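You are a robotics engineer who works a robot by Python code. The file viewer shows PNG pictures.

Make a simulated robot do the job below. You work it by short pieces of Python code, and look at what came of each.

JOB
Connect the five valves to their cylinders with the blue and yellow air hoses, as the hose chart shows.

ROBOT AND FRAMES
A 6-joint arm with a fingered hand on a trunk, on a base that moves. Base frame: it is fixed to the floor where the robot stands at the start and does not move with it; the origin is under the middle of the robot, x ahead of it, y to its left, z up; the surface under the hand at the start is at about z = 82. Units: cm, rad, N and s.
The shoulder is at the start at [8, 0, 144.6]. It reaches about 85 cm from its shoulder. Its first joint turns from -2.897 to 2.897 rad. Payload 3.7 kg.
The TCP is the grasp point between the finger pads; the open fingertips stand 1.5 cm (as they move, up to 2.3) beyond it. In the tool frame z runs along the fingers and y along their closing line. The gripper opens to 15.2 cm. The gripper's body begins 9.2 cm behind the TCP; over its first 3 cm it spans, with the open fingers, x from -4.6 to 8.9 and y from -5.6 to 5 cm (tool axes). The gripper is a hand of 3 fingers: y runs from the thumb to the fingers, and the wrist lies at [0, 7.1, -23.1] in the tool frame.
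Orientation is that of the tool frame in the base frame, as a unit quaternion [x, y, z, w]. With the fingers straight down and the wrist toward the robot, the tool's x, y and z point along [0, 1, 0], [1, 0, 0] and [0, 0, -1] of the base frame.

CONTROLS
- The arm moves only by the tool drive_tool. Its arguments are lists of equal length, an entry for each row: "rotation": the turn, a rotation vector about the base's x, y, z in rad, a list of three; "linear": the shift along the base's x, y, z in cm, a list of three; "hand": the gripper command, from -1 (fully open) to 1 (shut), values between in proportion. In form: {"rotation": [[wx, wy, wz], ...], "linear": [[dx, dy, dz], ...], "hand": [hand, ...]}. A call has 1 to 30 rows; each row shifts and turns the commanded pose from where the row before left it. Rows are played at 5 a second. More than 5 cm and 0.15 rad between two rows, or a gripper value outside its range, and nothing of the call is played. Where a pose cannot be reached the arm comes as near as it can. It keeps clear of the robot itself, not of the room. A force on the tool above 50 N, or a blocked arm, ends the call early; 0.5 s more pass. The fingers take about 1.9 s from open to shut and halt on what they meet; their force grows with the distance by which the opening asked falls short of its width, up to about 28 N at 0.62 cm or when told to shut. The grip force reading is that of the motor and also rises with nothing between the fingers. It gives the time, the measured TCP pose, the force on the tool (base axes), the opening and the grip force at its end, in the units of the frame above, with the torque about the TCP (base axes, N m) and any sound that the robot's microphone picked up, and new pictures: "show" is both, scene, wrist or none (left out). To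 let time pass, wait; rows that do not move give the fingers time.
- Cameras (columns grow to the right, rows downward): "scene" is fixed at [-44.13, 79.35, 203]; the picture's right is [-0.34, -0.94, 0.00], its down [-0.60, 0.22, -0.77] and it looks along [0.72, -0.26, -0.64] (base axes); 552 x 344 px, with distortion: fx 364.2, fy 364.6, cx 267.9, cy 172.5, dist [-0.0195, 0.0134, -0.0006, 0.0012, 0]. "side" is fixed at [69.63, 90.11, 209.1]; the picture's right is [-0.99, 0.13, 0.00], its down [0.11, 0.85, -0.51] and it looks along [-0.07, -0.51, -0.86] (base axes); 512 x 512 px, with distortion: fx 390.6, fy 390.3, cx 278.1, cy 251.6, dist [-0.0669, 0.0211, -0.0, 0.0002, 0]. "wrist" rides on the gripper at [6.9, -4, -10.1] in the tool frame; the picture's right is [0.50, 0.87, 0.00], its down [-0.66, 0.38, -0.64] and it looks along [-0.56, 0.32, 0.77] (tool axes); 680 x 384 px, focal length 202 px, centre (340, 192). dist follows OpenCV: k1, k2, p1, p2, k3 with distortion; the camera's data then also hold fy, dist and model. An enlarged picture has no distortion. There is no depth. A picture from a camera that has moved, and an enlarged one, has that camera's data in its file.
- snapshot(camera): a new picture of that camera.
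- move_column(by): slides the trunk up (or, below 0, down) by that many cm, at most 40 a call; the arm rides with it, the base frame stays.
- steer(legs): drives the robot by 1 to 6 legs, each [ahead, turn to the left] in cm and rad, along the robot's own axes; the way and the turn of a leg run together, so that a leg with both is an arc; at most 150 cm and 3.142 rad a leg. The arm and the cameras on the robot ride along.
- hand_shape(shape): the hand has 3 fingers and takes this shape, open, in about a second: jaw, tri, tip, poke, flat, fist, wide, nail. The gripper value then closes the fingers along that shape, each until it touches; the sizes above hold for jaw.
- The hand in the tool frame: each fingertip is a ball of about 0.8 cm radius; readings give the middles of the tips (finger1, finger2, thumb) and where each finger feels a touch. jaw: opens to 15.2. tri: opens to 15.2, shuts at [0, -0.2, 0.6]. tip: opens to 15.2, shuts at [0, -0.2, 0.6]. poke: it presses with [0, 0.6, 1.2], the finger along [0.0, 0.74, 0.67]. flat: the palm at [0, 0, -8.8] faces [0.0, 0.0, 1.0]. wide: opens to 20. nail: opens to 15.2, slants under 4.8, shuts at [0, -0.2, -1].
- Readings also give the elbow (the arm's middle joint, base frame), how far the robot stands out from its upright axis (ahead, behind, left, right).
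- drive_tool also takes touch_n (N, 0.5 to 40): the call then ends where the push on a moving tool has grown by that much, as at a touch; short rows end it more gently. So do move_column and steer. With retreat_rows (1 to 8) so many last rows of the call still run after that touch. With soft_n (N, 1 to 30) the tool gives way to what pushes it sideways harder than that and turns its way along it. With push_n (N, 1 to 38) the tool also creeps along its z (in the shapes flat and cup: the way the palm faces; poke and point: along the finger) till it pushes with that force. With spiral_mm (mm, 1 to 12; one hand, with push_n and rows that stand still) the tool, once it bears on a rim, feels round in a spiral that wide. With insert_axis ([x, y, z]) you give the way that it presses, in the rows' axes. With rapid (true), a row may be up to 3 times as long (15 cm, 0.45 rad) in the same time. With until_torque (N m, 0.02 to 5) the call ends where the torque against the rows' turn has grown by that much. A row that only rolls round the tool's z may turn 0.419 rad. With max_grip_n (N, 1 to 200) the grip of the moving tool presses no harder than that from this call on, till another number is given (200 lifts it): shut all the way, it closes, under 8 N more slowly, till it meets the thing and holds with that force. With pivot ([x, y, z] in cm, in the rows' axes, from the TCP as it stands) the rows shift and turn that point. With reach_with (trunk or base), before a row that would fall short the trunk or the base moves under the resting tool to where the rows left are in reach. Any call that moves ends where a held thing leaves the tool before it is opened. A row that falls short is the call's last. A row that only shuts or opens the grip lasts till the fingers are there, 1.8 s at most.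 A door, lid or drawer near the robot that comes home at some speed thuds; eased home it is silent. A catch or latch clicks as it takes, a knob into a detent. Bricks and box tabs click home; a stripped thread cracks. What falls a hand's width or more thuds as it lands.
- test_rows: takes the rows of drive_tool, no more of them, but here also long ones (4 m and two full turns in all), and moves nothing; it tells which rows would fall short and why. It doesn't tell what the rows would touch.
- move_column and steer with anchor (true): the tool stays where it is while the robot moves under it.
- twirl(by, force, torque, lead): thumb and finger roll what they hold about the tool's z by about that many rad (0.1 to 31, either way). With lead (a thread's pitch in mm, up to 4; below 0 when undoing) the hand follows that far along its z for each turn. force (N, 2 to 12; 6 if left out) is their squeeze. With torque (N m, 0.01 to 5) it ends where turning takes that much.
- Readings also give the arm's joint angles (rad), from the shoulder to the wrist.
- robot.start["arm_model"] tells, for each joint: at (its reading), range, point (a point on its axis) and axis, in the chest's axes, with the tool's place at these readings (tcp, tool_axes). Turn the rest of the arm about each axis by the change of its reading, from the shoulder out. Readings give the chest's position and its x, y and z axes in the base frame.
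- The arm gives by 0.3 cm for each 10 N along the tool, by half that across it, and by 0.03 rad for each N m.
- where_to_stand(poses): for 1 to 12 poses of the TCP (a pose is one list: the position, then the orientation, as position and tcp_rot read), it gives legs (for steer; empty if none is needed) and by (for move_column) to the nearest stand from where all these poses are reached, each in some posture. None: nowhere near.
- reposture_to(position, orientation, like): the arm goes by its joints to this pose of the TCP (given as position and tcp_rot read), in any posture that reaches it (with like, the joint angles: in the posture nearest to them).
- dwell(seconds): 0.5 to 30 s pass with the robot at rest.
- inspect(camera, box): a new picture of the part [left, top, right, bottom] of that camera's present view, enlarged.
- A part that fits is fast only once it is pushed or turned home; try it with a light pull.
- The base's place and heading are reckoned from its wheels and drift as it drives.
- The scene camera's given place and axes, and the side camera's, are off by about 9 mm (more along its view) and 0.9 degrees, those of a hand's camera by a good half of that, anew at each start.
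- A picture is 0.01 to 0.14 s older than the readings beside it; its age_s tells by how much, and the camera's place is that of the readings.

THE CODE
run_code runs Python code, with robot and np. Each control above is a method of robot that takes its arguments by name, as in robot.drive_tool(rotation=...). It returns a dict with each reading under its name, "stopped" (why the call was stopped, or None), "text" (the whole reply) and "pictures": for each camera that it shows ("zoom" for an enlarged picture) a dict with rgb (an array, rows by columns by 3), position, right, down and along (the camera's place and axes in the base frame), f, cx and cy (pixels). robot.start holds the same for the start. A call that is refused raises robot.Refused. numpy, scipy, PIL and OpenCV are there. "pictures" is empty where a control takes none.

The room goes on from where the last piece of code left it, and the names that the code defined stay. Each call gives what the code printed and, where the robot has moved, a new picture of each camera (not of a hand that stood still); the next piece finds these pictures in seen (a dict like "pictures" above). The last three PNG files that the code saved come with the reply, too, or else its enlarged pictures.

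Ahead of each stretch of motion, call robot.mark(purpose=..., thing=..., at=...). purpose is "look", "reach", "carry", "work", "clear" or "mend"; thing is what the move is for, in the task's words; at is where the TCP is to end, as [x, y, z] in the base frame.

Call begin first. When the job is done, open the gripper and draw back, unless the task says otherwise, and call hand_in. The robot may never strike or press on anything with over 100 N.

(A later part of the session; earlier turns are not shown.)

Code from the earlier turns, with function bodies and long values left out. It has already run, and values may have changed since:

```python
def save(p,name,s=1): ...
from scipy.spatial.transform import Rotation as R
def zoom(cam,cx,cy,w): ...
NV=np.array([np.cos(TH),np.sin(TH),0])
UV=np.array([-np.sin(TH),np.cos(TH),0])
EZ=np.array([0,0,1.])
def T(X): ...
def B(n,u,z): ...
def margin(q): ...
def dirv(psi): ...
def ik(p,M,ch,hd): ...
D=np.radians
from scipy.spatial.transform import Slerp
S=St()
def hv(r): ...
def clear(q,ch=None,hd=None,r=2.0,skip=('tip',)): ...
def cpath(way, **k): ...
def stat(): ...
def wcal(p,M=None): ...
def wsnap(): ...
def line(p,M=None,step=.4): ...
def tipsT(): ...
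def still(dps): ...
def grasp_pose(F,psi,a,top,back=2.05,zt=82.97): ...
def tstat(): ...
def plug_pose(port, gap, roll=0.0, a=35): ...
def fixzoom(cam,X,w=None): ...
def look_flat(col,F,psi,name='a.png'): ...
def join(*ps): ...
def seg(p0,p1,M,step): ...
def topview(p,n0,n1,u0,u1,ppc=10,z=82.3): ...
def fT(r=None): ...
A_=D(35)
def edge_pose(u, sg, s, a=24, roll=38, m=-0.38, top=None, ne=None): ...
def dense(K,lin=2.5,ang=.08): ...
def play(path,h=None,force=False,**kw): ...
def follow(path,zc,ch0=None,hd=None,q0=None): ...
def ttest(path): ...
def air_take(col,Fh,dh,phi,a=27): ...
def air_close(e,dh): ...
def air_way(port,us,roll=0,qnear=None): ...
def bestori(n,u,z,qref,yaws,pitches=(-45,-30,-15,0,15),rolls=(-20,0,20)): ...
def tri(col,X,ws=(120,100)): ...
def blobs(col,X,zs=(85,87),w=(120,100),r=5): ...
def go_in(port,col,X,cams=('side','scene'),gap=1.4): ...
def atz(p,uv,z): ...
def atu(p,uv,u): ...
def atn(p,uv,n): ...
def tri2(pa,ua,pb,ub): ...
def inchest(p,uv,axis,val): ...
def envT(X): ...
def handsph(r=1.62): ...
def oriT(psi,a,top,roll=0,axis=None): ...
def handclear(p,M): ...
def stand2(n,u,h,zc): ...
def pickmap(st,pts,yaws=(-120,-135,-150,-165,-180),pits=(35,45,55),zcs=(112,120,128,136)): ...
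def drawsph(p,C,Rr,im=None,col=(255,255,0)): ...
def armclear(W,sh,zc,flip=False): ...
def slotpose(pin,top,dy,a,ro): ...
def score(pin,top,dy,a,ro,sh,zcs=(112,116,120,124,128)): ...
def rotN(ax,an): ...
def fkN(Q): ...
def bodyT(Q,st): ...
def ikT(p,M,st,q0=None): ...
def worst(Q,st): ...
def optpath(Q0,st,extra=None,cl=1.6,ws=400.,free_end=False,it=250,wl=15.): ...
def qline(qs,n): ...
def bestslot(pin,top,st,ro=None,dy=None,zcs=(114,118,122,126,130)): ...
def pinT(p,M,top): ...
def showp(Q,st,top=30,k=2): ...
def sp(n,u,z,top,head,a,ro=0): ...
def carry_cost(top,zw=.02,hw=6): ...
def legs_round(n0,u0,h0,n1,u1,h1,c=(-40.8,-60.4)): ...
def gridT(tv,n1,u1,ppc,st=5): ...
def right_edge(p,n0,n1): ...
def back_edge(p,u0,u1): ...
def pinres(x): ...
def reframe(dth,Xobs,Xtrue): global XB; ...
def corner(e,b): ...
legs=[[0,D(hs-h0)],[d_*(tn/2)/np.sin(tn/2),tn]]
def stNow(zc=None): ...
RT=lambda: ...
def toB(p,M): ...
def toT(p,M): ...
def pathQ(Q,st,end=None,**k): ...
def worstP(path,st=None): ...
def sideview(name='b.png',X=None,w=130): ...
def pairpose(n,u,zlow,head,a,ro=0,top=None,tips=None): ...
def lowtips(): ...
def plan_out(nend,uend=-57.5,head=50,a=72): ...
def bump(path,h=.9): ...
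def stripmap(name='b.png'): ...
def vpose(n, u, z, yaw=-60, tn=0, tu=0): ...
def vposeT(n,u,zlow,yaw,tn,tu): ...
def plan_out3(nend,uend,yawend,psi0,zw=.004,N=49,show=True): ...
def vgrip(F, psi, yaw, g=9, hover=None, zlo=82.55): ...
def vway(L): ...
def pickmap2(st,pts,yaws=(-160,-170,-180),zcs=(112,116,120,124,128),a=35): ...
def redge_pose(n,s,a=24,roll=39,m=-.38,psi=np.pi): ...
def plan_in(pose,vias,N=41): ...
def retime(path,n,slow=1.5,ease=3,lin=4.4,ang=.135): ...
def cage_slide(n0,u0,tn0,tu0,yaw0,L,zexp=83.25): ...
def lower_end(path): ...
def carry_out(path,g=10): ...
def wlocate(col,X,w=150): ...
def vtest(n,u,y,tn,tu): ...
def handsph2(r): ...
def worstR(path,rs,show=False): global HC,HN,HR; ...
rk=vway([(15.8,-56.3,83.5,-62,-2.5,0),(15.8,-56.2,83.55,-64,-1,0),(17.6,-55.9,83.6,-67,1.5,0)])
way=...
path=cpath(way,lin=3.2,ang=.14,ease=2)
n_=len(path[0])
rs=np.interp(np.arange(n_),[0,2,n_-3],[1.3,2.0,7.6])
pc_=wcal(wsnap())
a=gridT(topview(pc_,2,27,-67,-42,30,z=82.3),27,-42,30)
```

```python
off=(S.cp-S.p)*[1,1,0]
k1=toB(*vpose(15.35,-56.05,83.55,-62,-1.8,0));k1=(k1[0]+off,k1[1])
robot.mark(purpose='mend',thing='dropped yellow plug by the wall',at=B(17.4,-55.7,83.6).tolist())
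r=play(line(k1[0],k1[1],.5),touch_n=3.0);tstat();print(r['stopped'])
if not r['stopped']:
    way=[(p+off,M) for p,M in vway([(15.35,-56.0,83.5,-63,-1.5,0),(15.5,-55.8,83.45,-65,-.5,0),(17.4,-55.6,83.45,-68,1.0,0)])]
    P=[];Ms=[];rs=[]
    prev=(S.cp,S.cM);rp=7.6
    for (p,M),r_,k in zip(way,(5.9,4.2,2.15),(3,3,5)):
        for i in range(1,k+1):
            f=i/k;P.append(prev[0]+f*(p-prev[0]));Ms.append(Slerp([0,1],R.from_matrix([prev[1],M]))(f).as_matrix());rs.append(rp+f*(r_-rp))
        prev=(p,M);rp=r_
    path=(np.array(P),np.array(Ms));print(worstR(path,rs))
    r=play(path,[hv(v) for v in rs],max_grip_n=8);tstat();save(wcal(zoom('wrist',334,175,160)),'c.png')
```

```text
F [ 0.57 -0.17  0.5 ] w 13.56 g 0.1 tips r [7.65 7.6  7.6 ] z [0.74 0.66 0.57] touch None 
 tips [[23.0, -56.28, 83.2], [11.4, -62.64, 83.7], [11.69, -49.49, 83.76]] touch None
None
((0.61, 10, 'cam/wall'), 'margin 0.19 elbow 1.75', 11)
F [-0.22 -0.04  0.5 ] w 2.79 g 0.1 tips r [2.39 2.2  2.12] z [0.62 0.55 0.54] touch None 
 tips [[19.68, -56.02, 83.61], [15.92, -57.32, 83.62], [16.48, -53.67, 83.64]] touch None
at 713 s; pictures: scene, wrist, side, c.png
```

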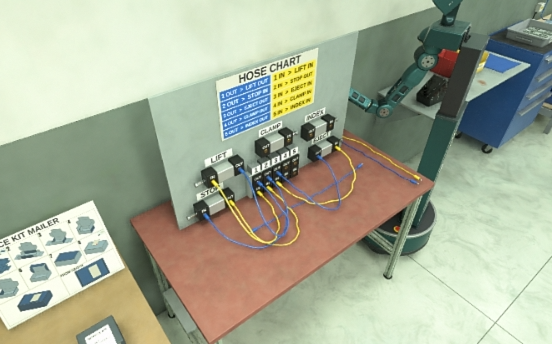

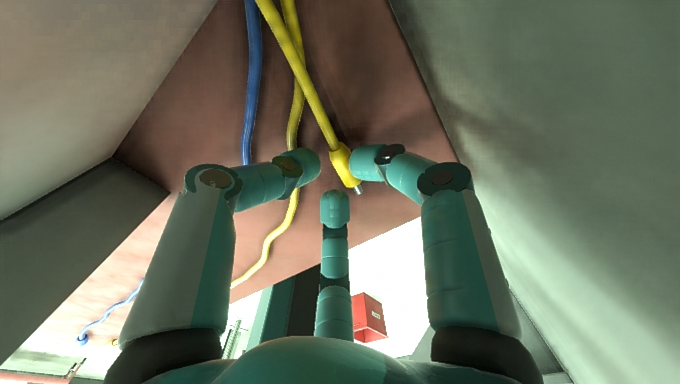

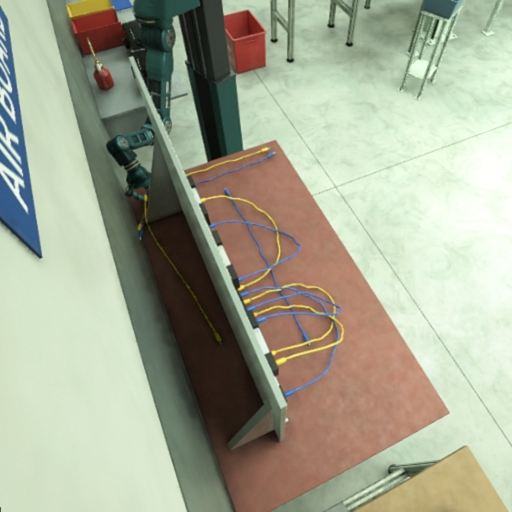

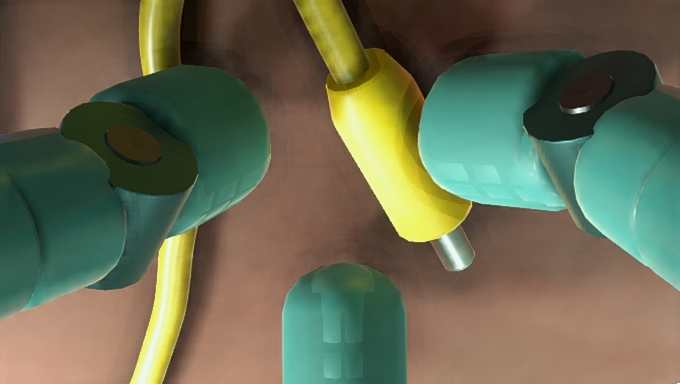

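```python
Fw,pw=look_flat('yellow',B(18.1,-57.0,82.66),D(-100));print(T(Fw-1.2*dirv(pw)))
pc_=wcal(wsnap());a=gridT(topview(pc_,10,27,-64,-45,40,z=82.3),27,-45,40);save(a,'b.png',1)
```

```text
flat [ 17.98 -57.06] yaw -102.8 shift [-0.12 -0.06] inl 78 e 0.60
[ 18.25 -55.89  82.66]
at 714 s; pictures: a.png, b.png
```

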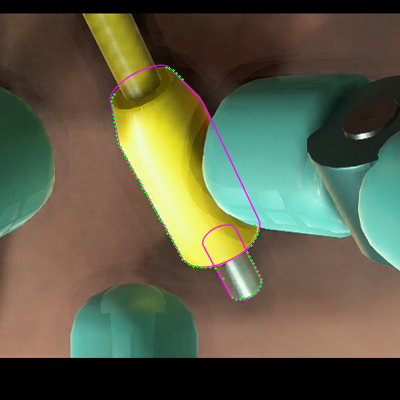

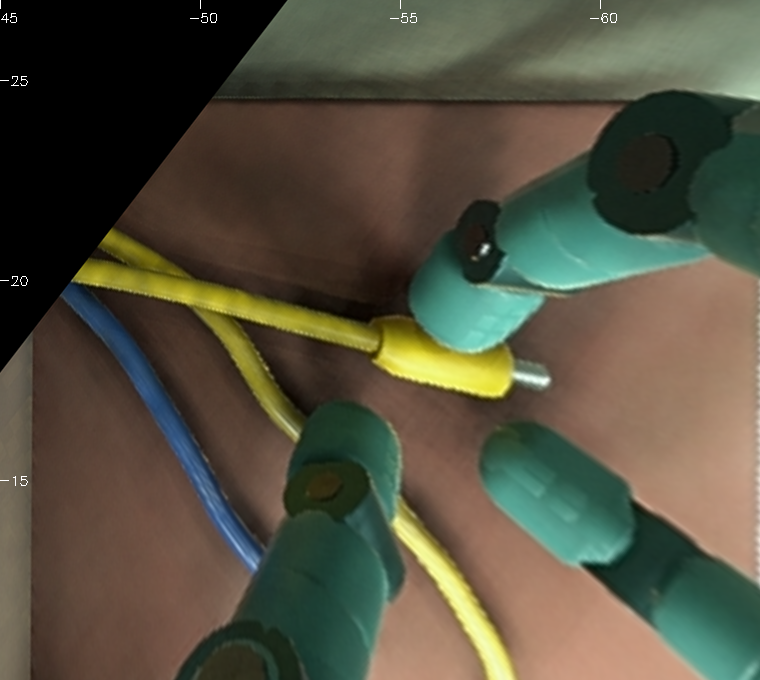

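```python
HC,HR,HN=handsph2(1.6)
off=(S.cp-S.p)*[1,1,0];k1=toB(*vpose(17.5,-55.75,83.3,-70,.7,0));k1=(k1[0]+off,k1[1])
robot.mark(purpose='reach',thing=S.thing,at=(k1[0]-.4*EZ).tolist())
r=play(join(line(k1[0],k1[1],.3),seg(k1[0],k1[0]-.75*EZ,k1[1],.25)),touch_n=3.5);print(bool(r['stopped']),fT().round(1),tipsT().round(2).tolist())
assert tipsT()[:,2].mean()<83.3
way=vway([(17.2,-56.0,83.7,-70,.7,0),(12,-58.3,83.9,-76,0,1),(4,-59.7,83.9,-77,0,1),(-3,-59.4,83.9,-74,0,0),(-9.2,-57.2,83.9,-72,0,0),(-11.6,-54.7,83.85,-70,0,0),(-12.6,-52.6,83.45,-69,0,0)])
pathD=cpath(way,lin=2.6,ang=.08,ease=2);print(worstR(pathD,1.6),ttest(pathD))
play(still([0*EZ]*4),hv(1.3),max_grip_n=7);tstat();t=S.r.get('touch')
if t and all(v is not None for v in t):
    robot.mark(purpose='carry',thing=S.thing+', along the right strip',at=pathD[0][-1].tolist())
    r=play(pathD,force=True,max_grip_n=7);stat();tstat()
stripmap();save(wsnap(),'c.png',1.5)
```

```text
True [ 0.5 -0.7  0.3] [[19.88, -56.1, 82.98], [16.29, -57.41, 83.02], [17.01, -53.65, 82.97]]
((0.42, 0, 'cam/wall'), 'margin 0.12 elbow 1.77', 16) every row is in reach
F [ 0.13 -0.25 -0.3 ] w 1.72 g 5.2 tips r [1.8  1.73 1.35] z [0.6  0.63 0.53] touch [[0.98, 0.53, 0.74], [-0.79, 0.72, 0.62], [0.35, -1.17, 0.56]] 
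 tips [[19.52, -56.03, 82.98], [16.64, -57.07, 82.9], [17.22, -54.49, 83.01]] touch [[18.85, -55.9, 82.83], [17.26, -56.69, 82.92], [17.66, -54.52, 82.99]]
STOP: stopped in row 16: the held thing left the tool; the commanded pose is now the measured one
T [-12.49 -53.86  84.45] err [0. 0. 0.] 0.000 F [-0.23  0.28  0.2 ] q [-1.32  0.07  2.16  0.19 -1.55  2.9 ] zc 127.89 tips r [0.6  0.96 1.03] z [0.15 0.35 0.41] grip 6.2 
F [-0.23  0.28  0.2 ] w 1.24 g 6.2 tips r [0.6  0.96 1.03] z [0.15 0.35 0.41] touch None 
 tips [[-11.89, -53.86, 84.3], [-13.12, -54.58, 84.09], [-12.83, -52.88, 84.04]] touch None
at 721 s; pictures: scene, wrist, side, b.png, c.png
```

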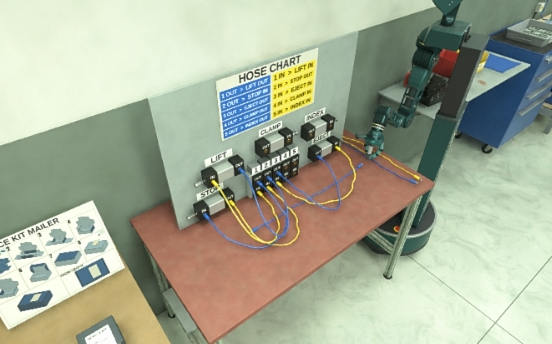

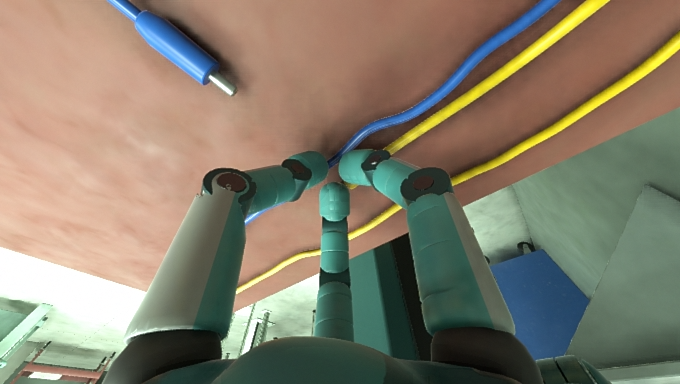

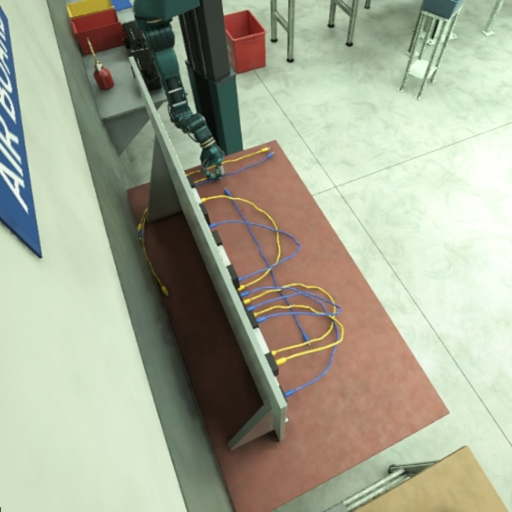

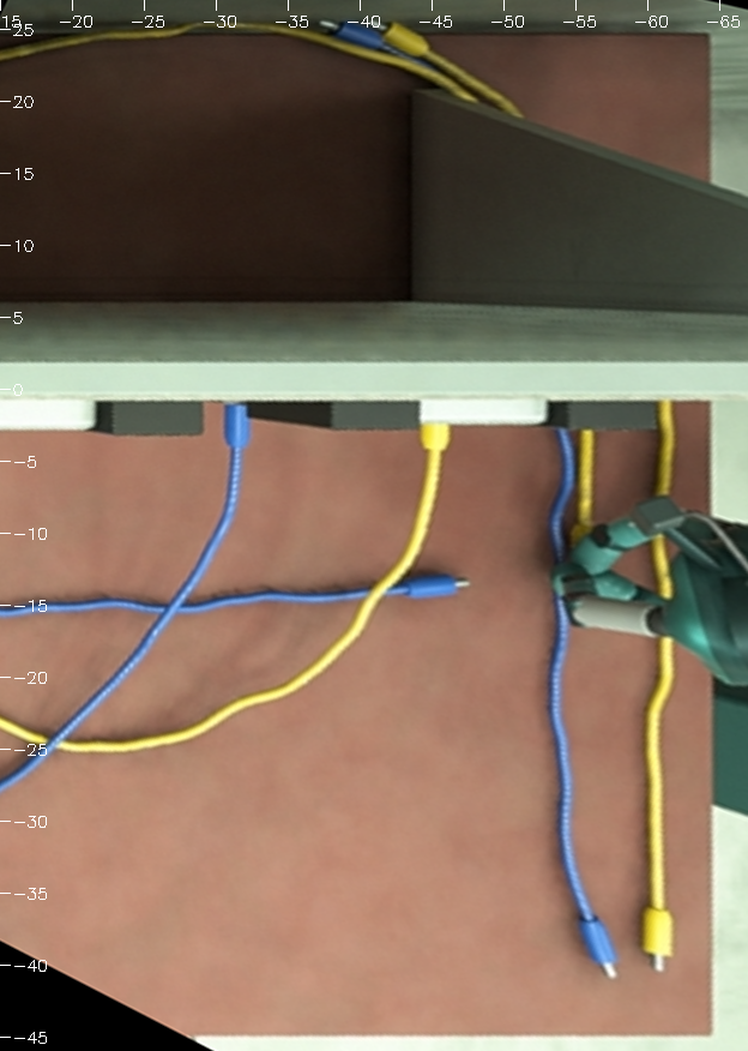

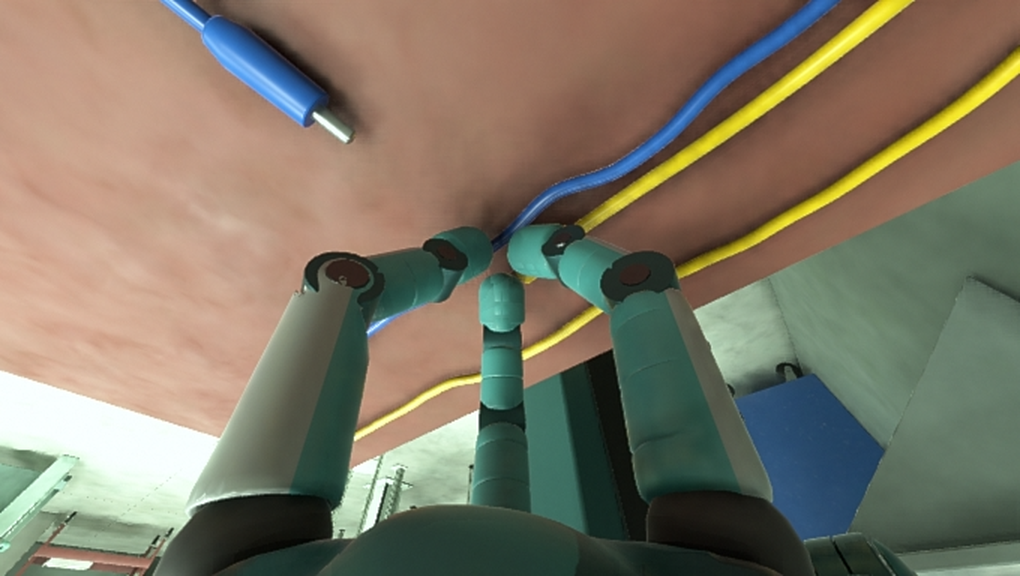

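```python
a=gridT(topview(fixzoom('scene',B(-12,-55,82),70),-22,-2,-65,-45,30,z=82.6),-2,-45,30);save(a,'a.png',1)
pc_=wcal(wsnap());a=gridT(topview(pc_,-22,-2,-65,-45,30,z=82.6),-2,-45,30);save(a,'b.png',1)
```

```text
at 721 s; pictures: a.png, b.png
```

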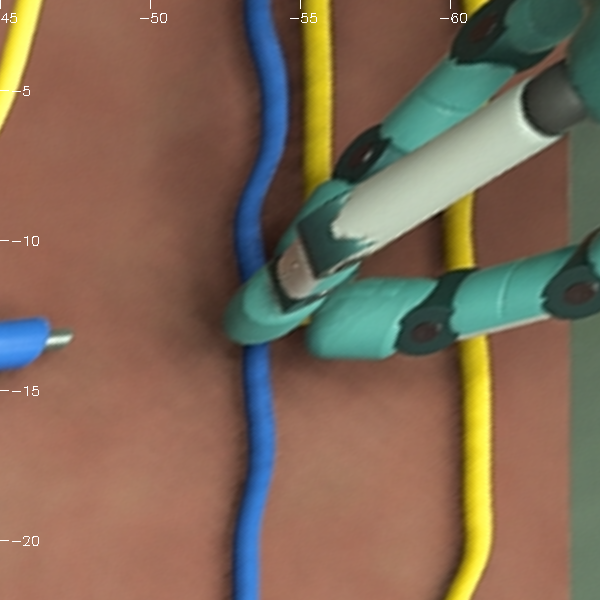

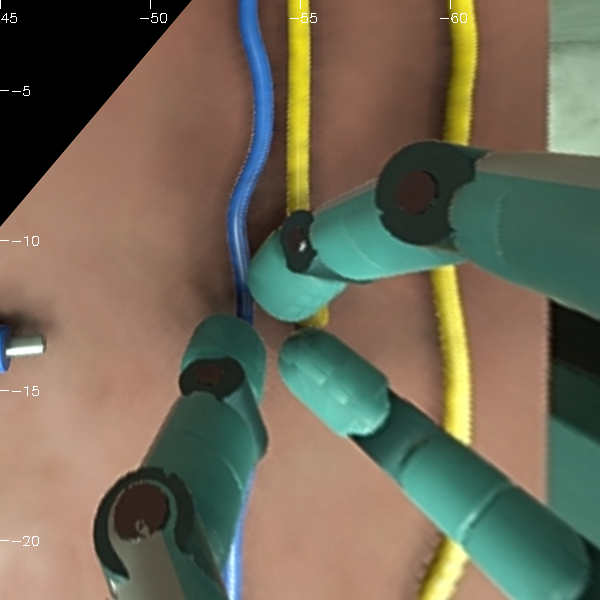

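```python
way=vway([(-12.2,-54.2,84.8,-56,0,0),(-11.6,-54.85,84.75,-28,0,0)]);path=cpath(way,lin=1.0,ang=.13,ease=1);n_=len(path[0]);rs=np.interp(np.arange(n_),[0,1,3],[1.3,1.3,2.0]);print(worstR(path,rs))
robot.mark(purpose='mend',thing='slipped yellow plug on the strip',at=way[-1][0].tolist())
r=play(path,[hv(v) for v in rs]);tstat()
Fw,pw=look_flat('yellow',B(-12.8,-55.2,82.66),D(-178));print(T(Fw-1.2*dirv(pw)))
pc_=wcal(wsnap());a=gridT(topview(pc_,-22,-2,-65,-45,30,z=82.3),-2,-45,30);save(a,'b.png',1)
```

```text
((4.63, 0, 'finger/table'), 'margin 0.13 elbow 2.09', 7)
F [-0.19  0.06  0.3 ] w 2.5 g 0.1 tips r [1.97 1.97 1.98] z [0.56 0.62 0.55] touch None 
 tips [[-9.93, -53.73, 84.79], [-11.54, -56.75, 84.71], [-13.36, -53.88, 84.79]] touch None
flat [-12.64 -55.16] yaw -176.9 shift [0.16 0.04] inl 77 e 0.34
[-11.44 -55.09  82.66]
at 723 s; pictures: scene, wrist, side, a.png, b.png
```

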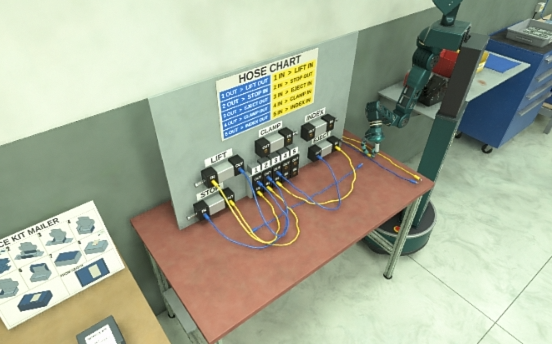

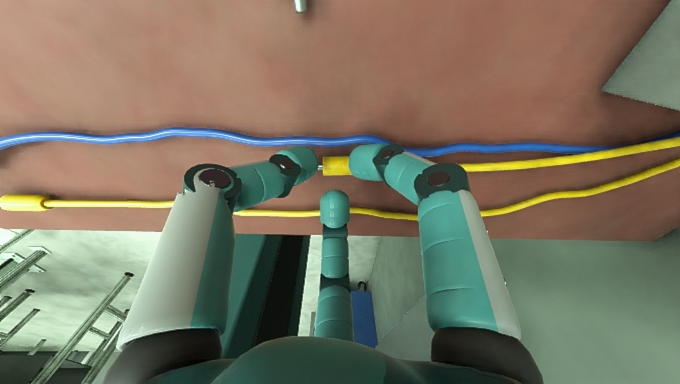

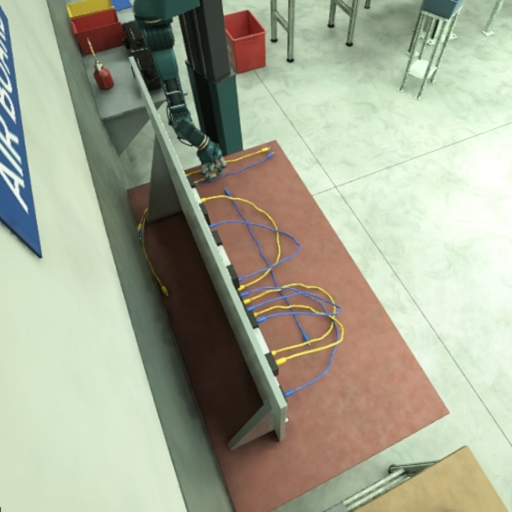

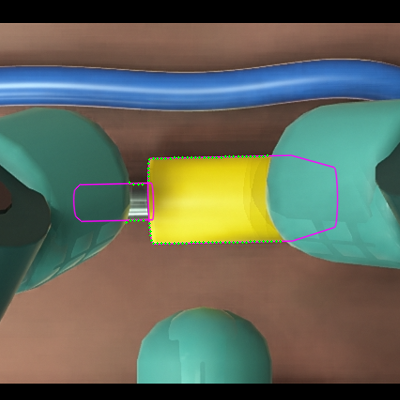

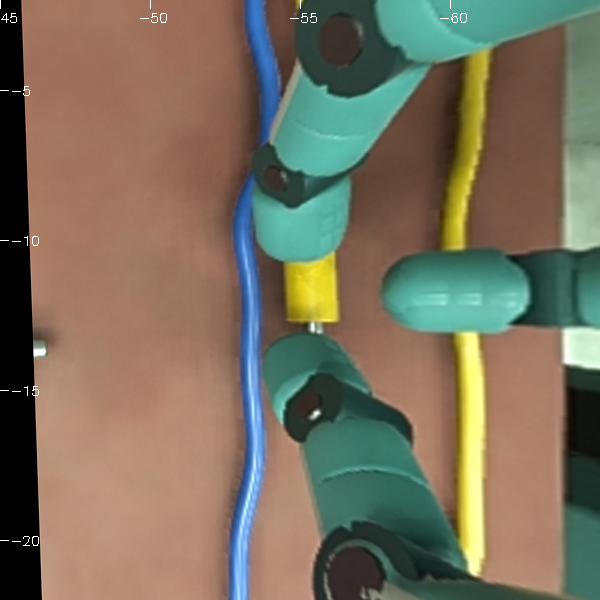

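```python
off=(S.cp-S.p)*[1,1,0];k1=toB(*vpose(-11.42,-54.95,83.9,-27,0,0));k1=(k1[0]+off,k1[1])
robot.mark(purpose='reach',thing=S.thing,at=(k1[0]-1.0*EZ).tolist())
r=play(join(line(k1[0],k1[1],.5),seg(k1[0],k1[0]-1.35*EZ,k1[1],.25)),touch_n=4);print(bool(r['stopped']),fT().round(1),tipsT().round(2).tolist())
assert tipsT()[:,2].mean()<83.3
way=vway([(-12.2,-55.0,83.7,-27,0,0),(-17,-53.5,83.9,-36,0,0),(-23,-51.5,83.8,-39,0,0),(-30.3,-49.8,83.3,-36,0,0)])
pathD=cpath(way,lin=2.4,ang=.08,ease=2);print(worstR(pathD,1.6),ttest(pathD))
play(still([0*EZ]*4),hv(1.3),max_grip_n=7);tstat();t=S.r.get('touch')
if t and all(v is not None for v in t):
    robot.mark(purpose='carry',thing=S.thing+', along the right strip',at=pathD[0][-1].tolist())
    r=play(pathD,force=True,max_grip_n=7);stat();tstat()
stripmap();save(wsnap(),'c.png',1.5)
```

```text
True [-0.2 -0.   1.8] [[-9.76, -53.8, 83.35], [-11.37, -56.9, 83.27], [-13.23, -54.05, 83.35]]
Traceback (most recent call last):
  File "code299", line 4, in <module>
    assert tipsT()[:,2].mean()<83.3
           ^^^^^^^^^^^^^^^^^^^^^^^^
AssertionError
at 725 s; pictures: scene, wrist, side
```

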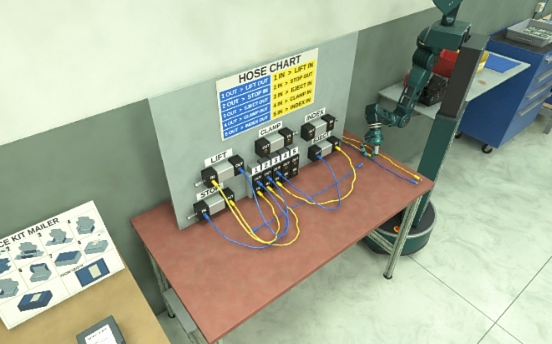

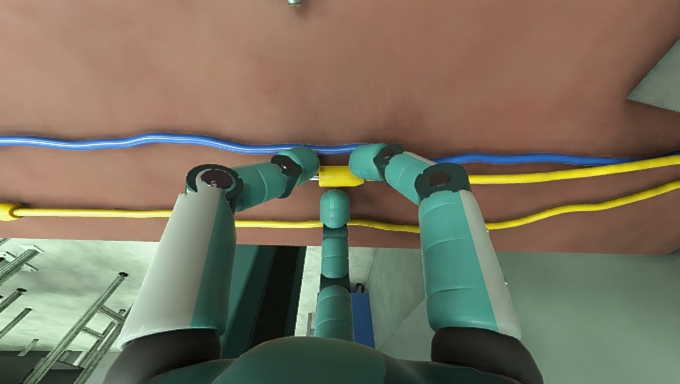

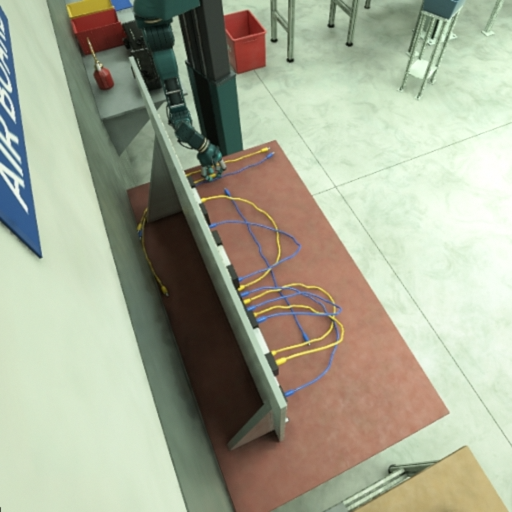

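```python
robot.mark(purpose='reach',thing=S.thing,at=(S.cp-.65*UV-.4*EZ).tolist())
r=play(still([-.35*UV+.03*EZ,-.35*UV-.1*EZ]));r=play(still([-.2*EZ]*4),touch_n=3.5);print(bool(r['stopped']),fT().round(1),tipsT().round(2).tolist())
assert tipsT()[:,2].mean()<83.25
way=vway([(-12.2,-55.6,83.7,-27,0,0),(-17,-53.8,83.9,-36,0,0),(-23,-51.6,83.8,-39,0,0),(-30.3,-49.8,83.3,-36,0,0)])
pathD=cpath(way,lin=2.4,ang=.08,ease=2);print(worstR(pathD,1.6),ttest(pathD))
play(still([0*EZ]*4),hv(1.3),max_grip_n=7);tstat();t=S.r.get('touch')
if t and all(v is not None for v in t):
    robot.mark(purpose='carry',thing=S.thing+', along the right strip',at=pathD[0][-1].tolist())
    r=play(pathD,force=True,max_grip_n=7);stat();tstat()
stripmap();save(wsnap(),'c.png',1.5)
```

```text
True [ 0.2  0.2 -0.5] [[-9.73, -54.51, 83.36], [-11.33, -57.6, 83.29], [-13.35, -54.62, 83.38]]
Traceback (most recent call last):
  File "code300", line 3, in <module>
    assert tipsT()[:,2].mean()<83.25
           ^^^^^^^^^^^^^^^^^^^^^^^^^
AssertionError
at 727 s; pictures: scene, wrist, side
```

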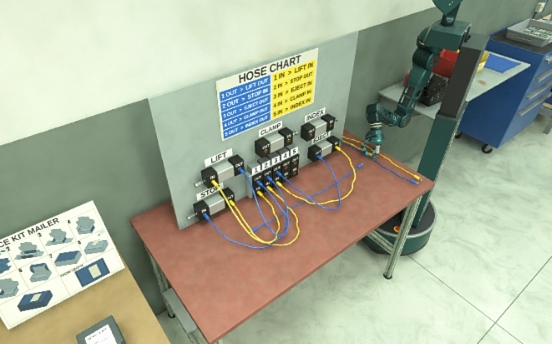

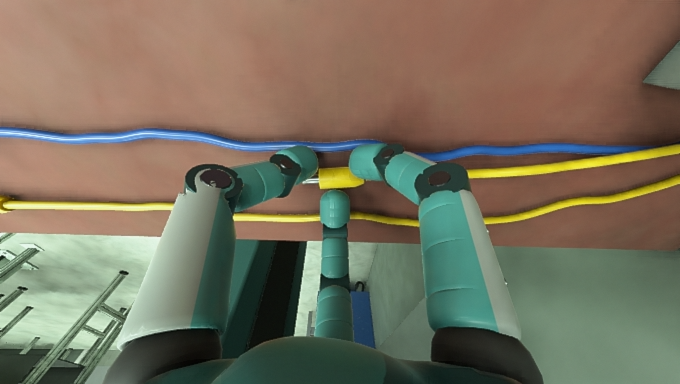

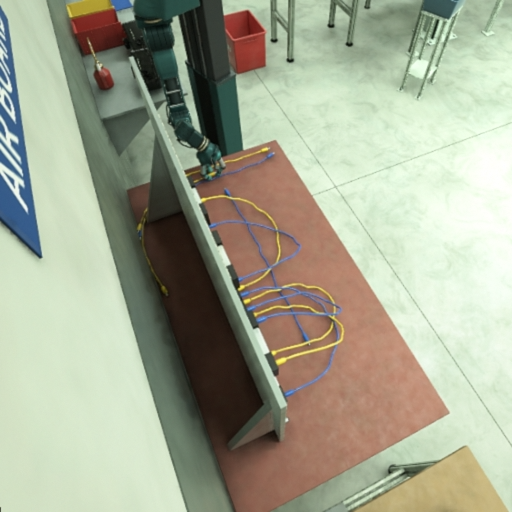

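```python
save(wcal(zoom('wrist',334,170,150)),'c.png');Fw,pw=look_flat('yellow',B(-12.6,-55.9,82.66),D(-177));print(T(Fw-1.2*dirv(pw)),S.r['touch'],T(S.cp),T(S.p))
a=gridT(topview(fixzoom('scene',B(-12,-55,82),50),-18,-6,-61,-49,50,z=82.3),-6,-49,50);save(a,'b.png',1)
```

```text
flat [-12.44 -56.07] yaw -173.3 shift [ 0.16 -0.17] inl 91 e 0.65
Traceback (most recent call last):
  File "code301", line 1, in <module>
    save(wcal(zoom('wrist',334,170,150)),'c.png');Fw,pw=look_flat('yellow',B(-12.6,-55.9,82.66),D(-177));print(T(Fw-1.2*dirv(pw)),S.r['touch'],T(S.cp),T(S.p))
                                                                                                                                  ~~~^^^^^^^^^
KeyError: 'touch'
at 727 s; pictures: c.png, a.png
```

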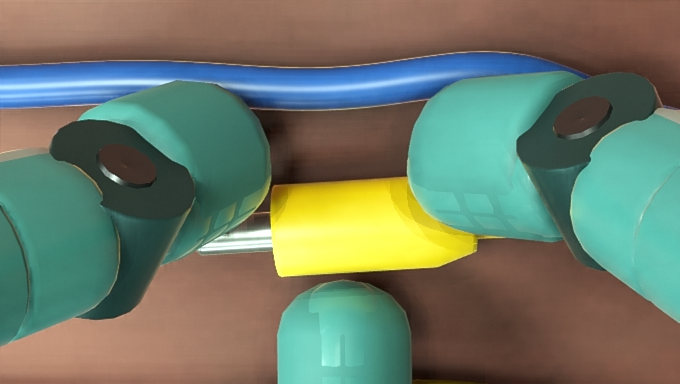

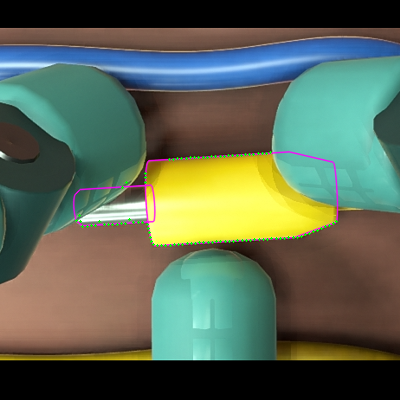

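```python
robot.mark(purpose='reach',thing=S.thing,at=(S.cp-.65*UV-.4*EZ).tolist())
r=play(still([-.3*UV+.12*EZ+.1*NV,-.4*UV+.1*NV]));r=play(still([-.2*EZ]*5),touch_n=3.5);print(bool(r['stopped']),fT().round(1),tipsT().round(2).tolist())
assert tipsT()[:,2].mean()<83.25
way=vway([(-12.0,-56.2,83.7,-27,0,0),(-17,-54.2,83.9,-36,0,0),(-23,-51.8,83.8,-39,0,0),(-30.3,-49.8,83.3,-36,0,0)])
pathD=cpath(way,lin=2.4,ang=.08,ease=2);print(worstR(pathD,1.6),ttest(pathD))
play(still([0*EZ]*4),hv(1.3),max_grip_n=7);tstat();t=S.r.get('touch')
if t and all(v is not None for v in t):
    robot.mark(purpose='carry',thing=S.thing+', along the right strip',at=pathD[0][-1].tolist())
    r=play(pathD,force=True,max_grip_n=7);stat();tstat()
stripmap();save(wsnap(),'c.png',1.5)
```

```text
True [-0.6 -0.3 -0.2] [[-9.6, -55.19, 83.0], [-11.2, -58.29, 82.93], [-12.96, -55.29, 82.95]]
((3.82, 10, 'finger/table'), 'margin 0.15 elbow 1.78', 11) every row is in reach
F [ 0.41 -0.02  0.8 ] w 1.86 g 7.3 tips r [1.61 1.76 1.51] z [0.55 0.57 0.53] touch [[0.78, 1.06, 0.67], [-1.12, 0.59, 0.78], [-0.56, -1.08, 0.67]] 
 tips [[-9.95, -55.43, 83.01], [-11.29, -58.08, 82.99], [-12.65, -55.66, 83.03]] touch [[-9.99, -56.1, 82.89], [-11.27, -57.58, 82.78], [-12.5, -56.32, 82.89]]
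T [-30.2  -49.61  83.79] err [ 0.04  0.21 -0.11] 0.006 F [0.54 0.05 0.6 ] q [-1.69  0.33  1.76  0.33 -1.48  2.69] zc 127.93 tips r [1.61 1.77 1.42] z [0.55 0.43 0.53] grip 6.9 
F [0.54 0.05 0.6 ] w 1.92 g 6.9 tips r [1.61 1.77 1.42] z [0.55 0.43 0.53] touch [[0.81, 0.89, 0.73], [-1.02, 0.56, 0.81], [-0.56, -1.04, 0.75]] 
 tips [[-28.74, -48.94, 83.25], [-30.37, -51.36, 83.36], [-31.36, -48.79, 83.25]] touch [[-29.0, -49.47, 83.07], [-30.35, -50.76, 82.98], [-31.37, -49.45, 83.03]]
at 734 s; pictures: scene, wrist, side, b.png, c.png
```

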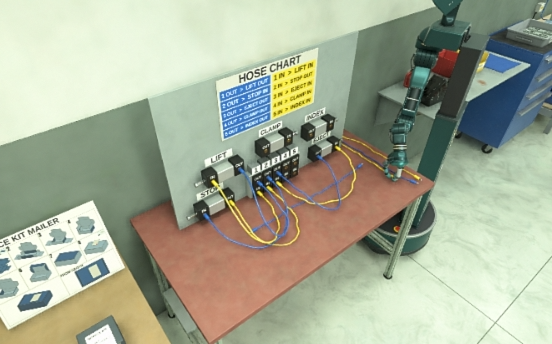

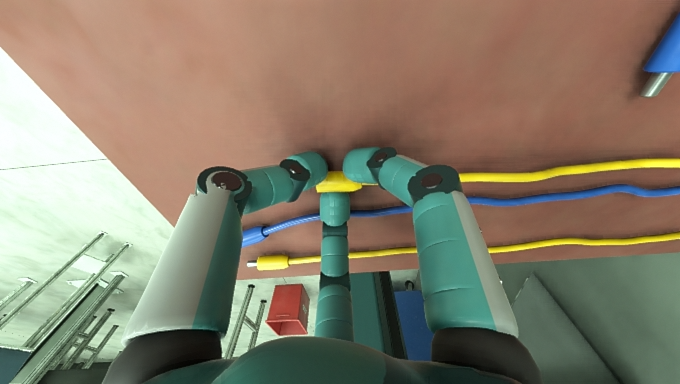

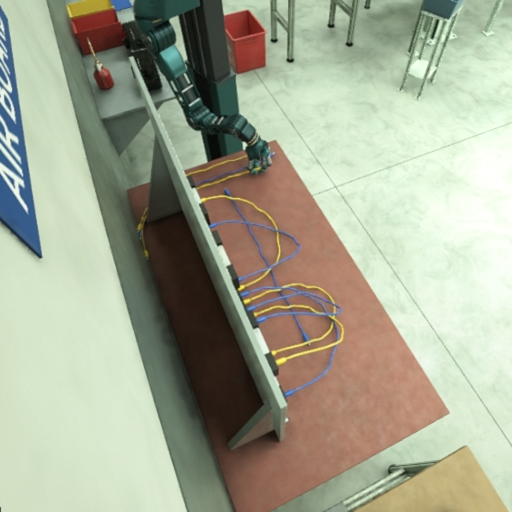

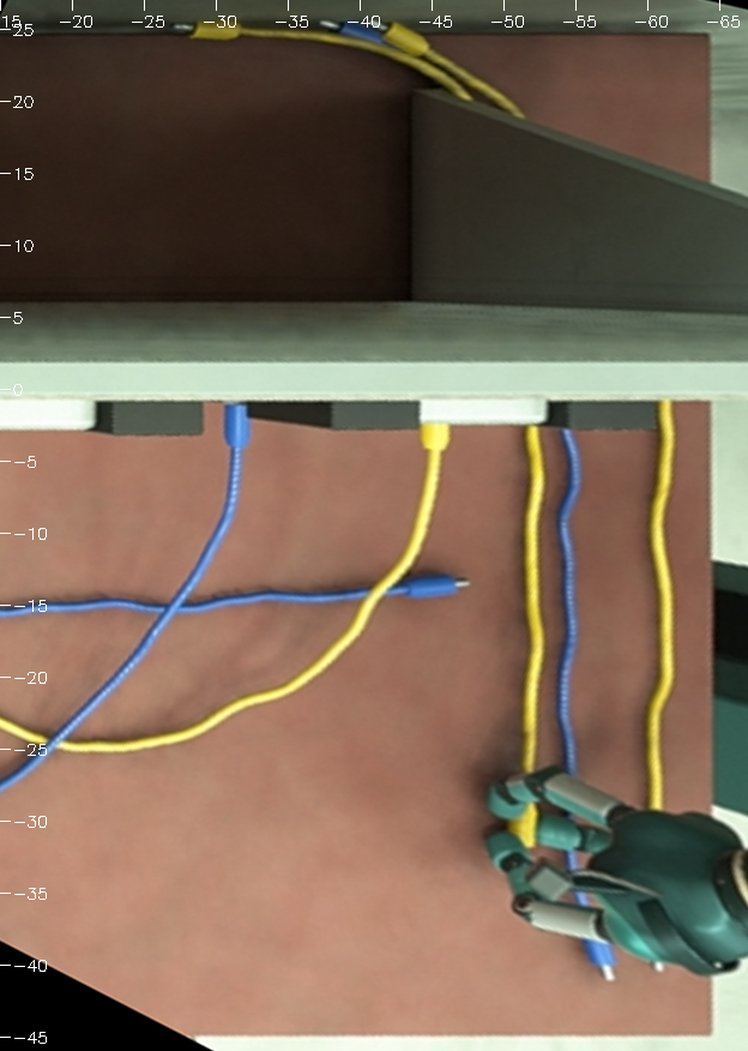

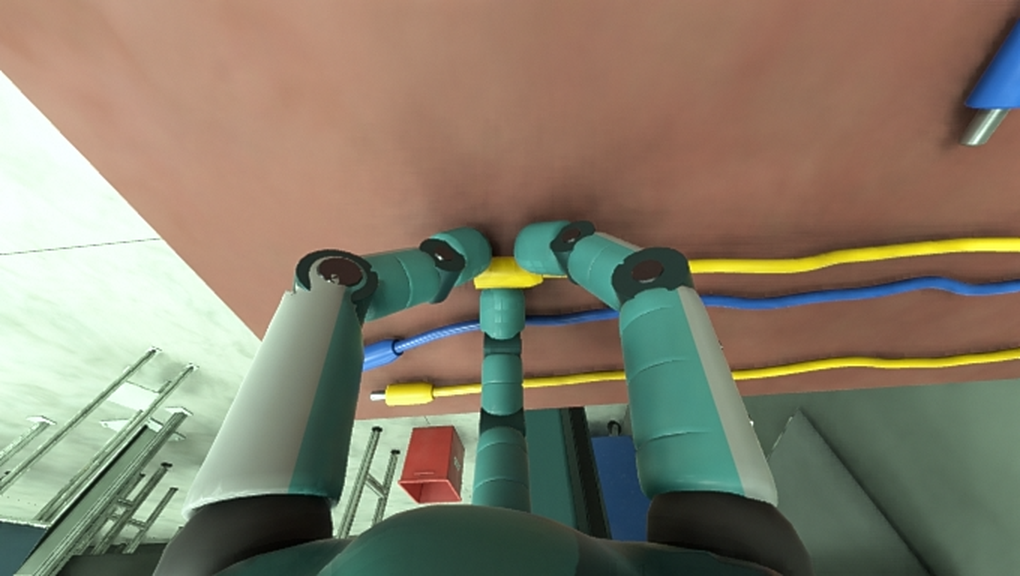

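```python
robot.mark(purpose='clear',thing=S.thing,at=(S.cp+5*EZ).tolist())
r=play(still([-.15*EZ,0*EZ,.6*EZ,1.6*EZ,2*EZ,1*EZ]),hv(2.15),max_grip_n=8);stat();stripmap()
```

```text
T [-30.24 -49.75  88.76] err [ 0.05  0.06 -0.19] 0.004 F [0.28 0.23 0.1 ] q [-1.69  0.4   1.87  0.33 -1.64  2.74] zc 127.93 tips r [2.18 2.26 2.2 ] z [0.62 0.66 0.52] grip 0.0 
at 736 s; pictures: scene, wrist, side, b.png
```

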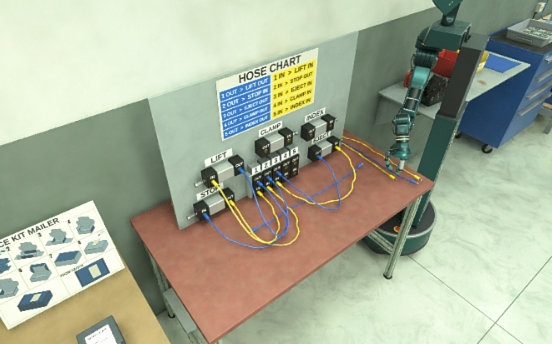

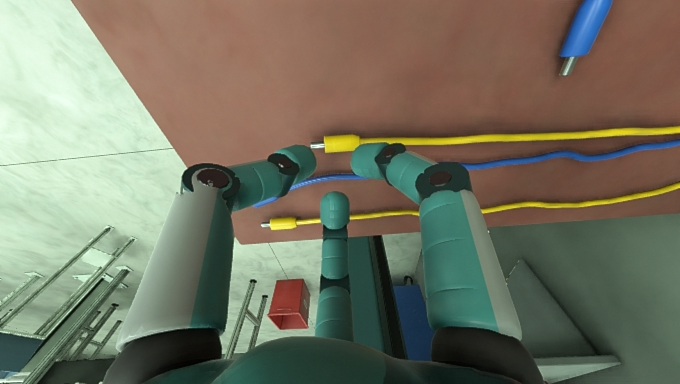

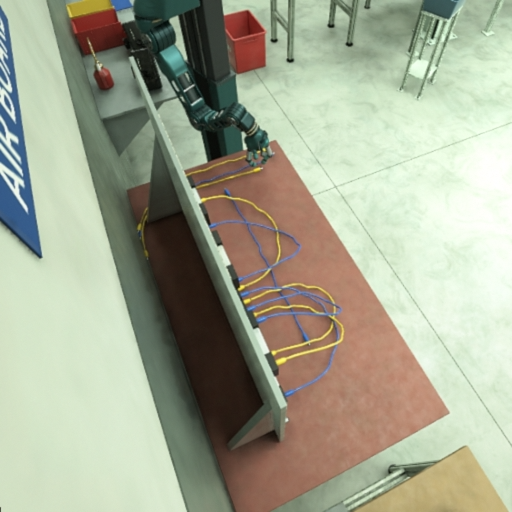

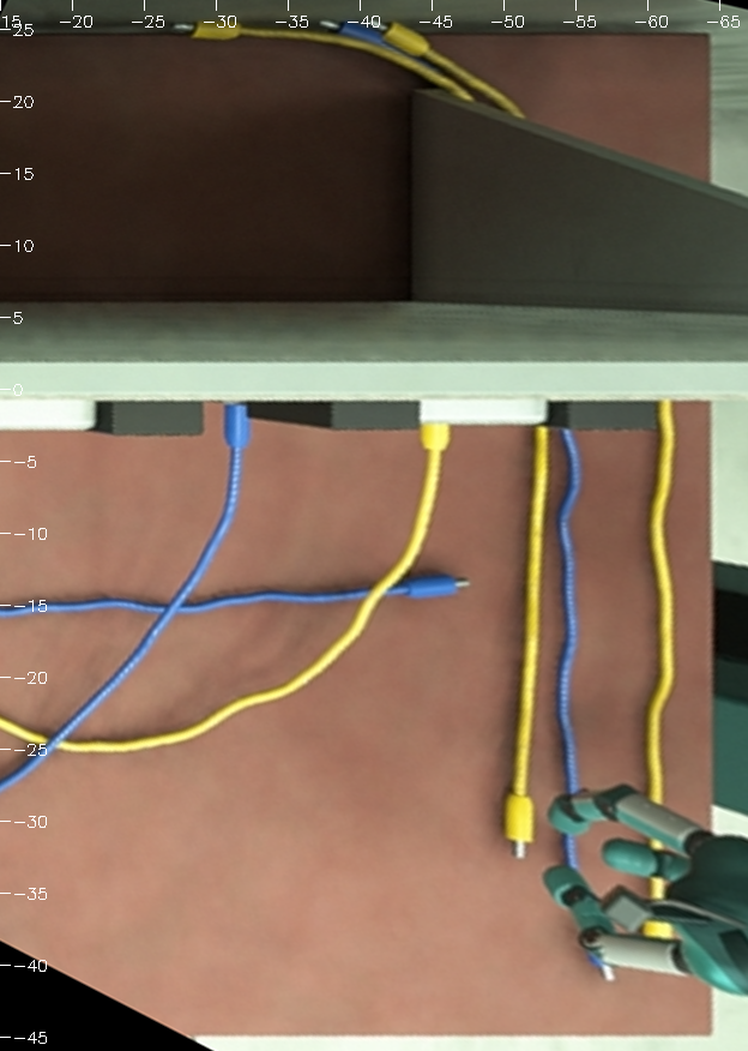

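```python
print(legs)
def best_seq(K,st,zcs,q5pos=None):
    out=[];path=dense(K,4,.15)
    for zc in zcs:
        ch,hd=stand2(*st,zc);fo=[o for o in follow(path,zc,ch,hd) if o[0]>.04 and o[1]<.7]
        fo=[o for o in fo if clear(o[2],ch,hd,1.6)[0]>.3 and clear(o[3],ch,hd,1.6)[0]>-.5]
        if fo: out.append((zc,max(o[0] for o in fo)))
    return out
def fmt(o): return '--' if not o else '%d-%d(%.2f)'%(o[0][0],o[-1][0],max(v for _,v in o))
zcs=list(range(108,149,4))
def strip_K(F,psi,ns): return [grasp_pose(F,psi,A_,30),redge_pose(ns,1.9),redge_pose(ns,0)]
for st in[(-53,-24,0),(-58,-24,0),(-62,-24,0),(-62,-30,0),(-66,-30,0),(-58,-18,0),(-58,-24,-15),(-62,-24,-15)]:
    s='%s '%(st,)
    for nm,F_,ps in(('yA',B(-38.1,-60.3,82.66),-175),('bB',B(-40,-55.5,82.66),-170),('yC',B(-31.4,-50.2,82.66),-178)):
        s+=nm+' '+fmt(best_seq(strip_K(F_,D(ps),-40),st,zcs))+' '
    s+='| R55 '+fmt(best_seq([edge_pose(-55,-1,1.9),edge_pose(-55,-1,0)],st,zcs))+' L25 '+fmt(best_seq([edge_pose(25,1,1.9),edge_pose(25,1,0)],st,zcs))
    print(s);s='      '
    for k in['4I','4O','5I','5O','CLAMP_IN','CLAMP_OUT','INDEX_IN','INDEX_OUT']:
        s+=k+' '+fmt(best_seq([plug_pose(k,3,0,24),plug_pose(k,-1.25,0,24)],st,zcs))+' '
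    print(s)
```

```text
[[0, np.float64(0.40701172004629194)], [np.float64(14.866096582196974), np.float64(-0.3567336653945641)]]
(-53, -24, 0) yA 120-128(0.18) bB 124-128(0.18) yC 124-124(0.05) | R55 124-144(0.29) L25 124-148(0.99)
      4I 124-148(0.66) 4O 124-148(0.58) 5I 124-148(0.60) 5O 124-148(0.31) CLAMP_IN 136-148(0.40) CLAMP_OUT 120-148(0.72) INDEX_IN 132-148(0.48) INDEX_OUT 136-140(0.07) 
(-58, -24, 0) yA 120-120(0.10) bB -- yC -- | R55 124-144(0.45) L25 120-148(0.99)
      4I 124-148(0.81) 4O 124-148(0.86) 5I 124-148(0.75) 5O 124-148(0.65) CLAMP_IN 128-148(0.56) CLAMP_OUT 120-148(0.83) INDEX_IN 128-148(0.57) INDEX_OUT 132-148(0.39) 
(-62, -24, 0) yA -- bB -- yC -- | R55 120-148(0.65) L25 112-148(0.99)
      4I 124-144(0.99) 4O 124-148(0.98) 5I 124-148(0.91) 5O 124-148(0.85) CLAMP_IN 124-148(0.67) CLAMP_OUT 116-148(0.94) INDEX_IN 124-148(0.64) INDEX_OUT 124-148(0.69) 
(-62, -30, 0) yA 124-124(0.07) bB -- yC -- | R55 120-148(0.38) L25 108-144(0.96)
      4I 124-144(1.00) 4O 124-148(1.05) 5I 124-144(1.01) 5O 124-148(0.97) CLAMP_IN 120-148(0.77) CLAMP_OUT 108-148(1.01) INDEX_IN 124-148(0.73) INDEX_OUT 120-148(0.70) 
(-66, -30, 0) yA -- bB -- yC -- | R55 120-148(0.73) L25 108-144(0.92)
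      4I 120-140(0.98) 4O 120-148(1.04) 5I 120-144(1.02) 5O 124-148(1.01) CLAMP_IN 116-148(0.89) CLAMP_OUT 108-148(1.00) INDEX_IN 120-148(0.81) INDEX_OUT 120-148(0.82) 
(-58, -18, 0) yA -- bB -- yC -- | R55 124-144(0.60) L25 124-148(0.97)
      4I 124-148(0.74) 4O 124-148(0.64) 5I 124-148(0.63) 5O 124-148(0.53) CLAMP_IN 132-148(0.46) CLAMP_OUT 124-148(0.68) INDEX_IN 128-148(0.45) INDEX_OUT 128-148(0.48) 
(-58, -24, -15) yA 124-124(0.15) bB 124-124(0.10) yC -- | R55 120-148(0.39) L25 120-148(0.96)
      4I 124-148(0.93) 4O 124-148(0.89) 5I 124-148(0.80) 5O 124-148(0.78) CLAMP_IN 124-148(0.60) CLAMP_OUT 116-148(0.90) INDEX_IN 128-148(0.63) INDEX_OUT 132-148(0.43) 
(-62, -24, -15) yA 120-120(0.07) bB -- yC -- | R55 120-148(0.60) L25 112-148(0.97)
      4I 124-144(1.02) 4O 124-148(1.00) 5I 124-148(0.91) 5O 124-148(0.94) CLAMP_IN 120-148(0.70) CLAMP_OUT 112-148(1.01) INDEX_IN 124-148(0.69) INDEX_OUT 124-148(0.69)
at 736 s; pictures: none, as the robot has not moved
```

```python
def qs_at(K,st,zc):
    ch,hd=stand2(*st,zc);out=[]
    for k in K:
        qs=[q for q in ik(k[0],k[1],ch,hd) if q[5]>0 and q[4]<.9 and abs(q[3])<2.9]
        out.append(max(qs,key=margin).round(2) if qs else None)
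    return out
for st in[(-53,-24,0),(-58,-26,-15),(-62,-33,-10)]:
  for zc in(116,124,132):
    print(st,zc,[None if q is None else q.tolist() for q in qs_at([grasp_pose(B(-38.1,-60.3,82.66),D(-175),A_,30),grasp_pose(B(-31.4,-50.2,82.66),D(-178),A_,30),redge_pose(-40,0)],st,zc)])
```

```text
(-53, -24, 0) 116 [[0.85, 0.38, 1.9, -0.81, -1.9, 2.53], [0.54, 0.37, 1.92, -0.97, -2.11, 2.71], [1.06, 0.71, 1.14, -0.62, -2.04, 2.31]]
(-53, -24, 0) 124 [[0.85, 0.28, 1.72, -0.77, -1.7, 2.73], [0.54, 0.27, 1.74, -0.86, -1.94, 2.96], [1.06, 0.72, 0.83, -0.56, -1.78, 2.49]]
(-53, -24, 0) 132 [[0.85, 0.25, 1.47, -0.76, -1.49, 2.93], None, None]
(-58, -26, -15) 116 [[0.41, 0.41, 1.86, -0.88, -1.98, 2.64], [0.13, 0.44, 1.79, -1.0, -2.18, 2.84], [0.66, 0.7, 1.17, -0.61, -2.13, 2.42]]
(-58, -26, -15) 124 [[0.41, 0.31, 1.68, -0.81, -1.8, 2.85], [0.13, 0.35, 1.61, -0.87, -2.02, 3.09], [0.66, 0.69, 0.88, -0.53, -1.87, 2.59]]
(-58, -26, -15) 132 [[0.41, 0.28, 1.42, -0.79, -1.6, 3.06], None, None]
(-62, -33, -10) 116 [[0.31, 0.4, 1.87, -0.96, -2.1, 2.73], [0.04, 0.49, 1.71, -1.02, -2.28, 2.97], [0.61, 0.62, 1.32, -0.6, -2.26, 2.5]]
(-62, -33, -10) 124 [[0.31, 0.3, 1.69, -0.86, -1.93, 2.97], None, [0.61, 0.59, 1.06, -0.51, -2.02, 2.68]]
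(-62, -33, -10) 132 [None, None, [0.61, 0.71, 0.53, -0.46, -1.65, 2.88]]
at 736 s; pictures: none, as the robot has not moved
```

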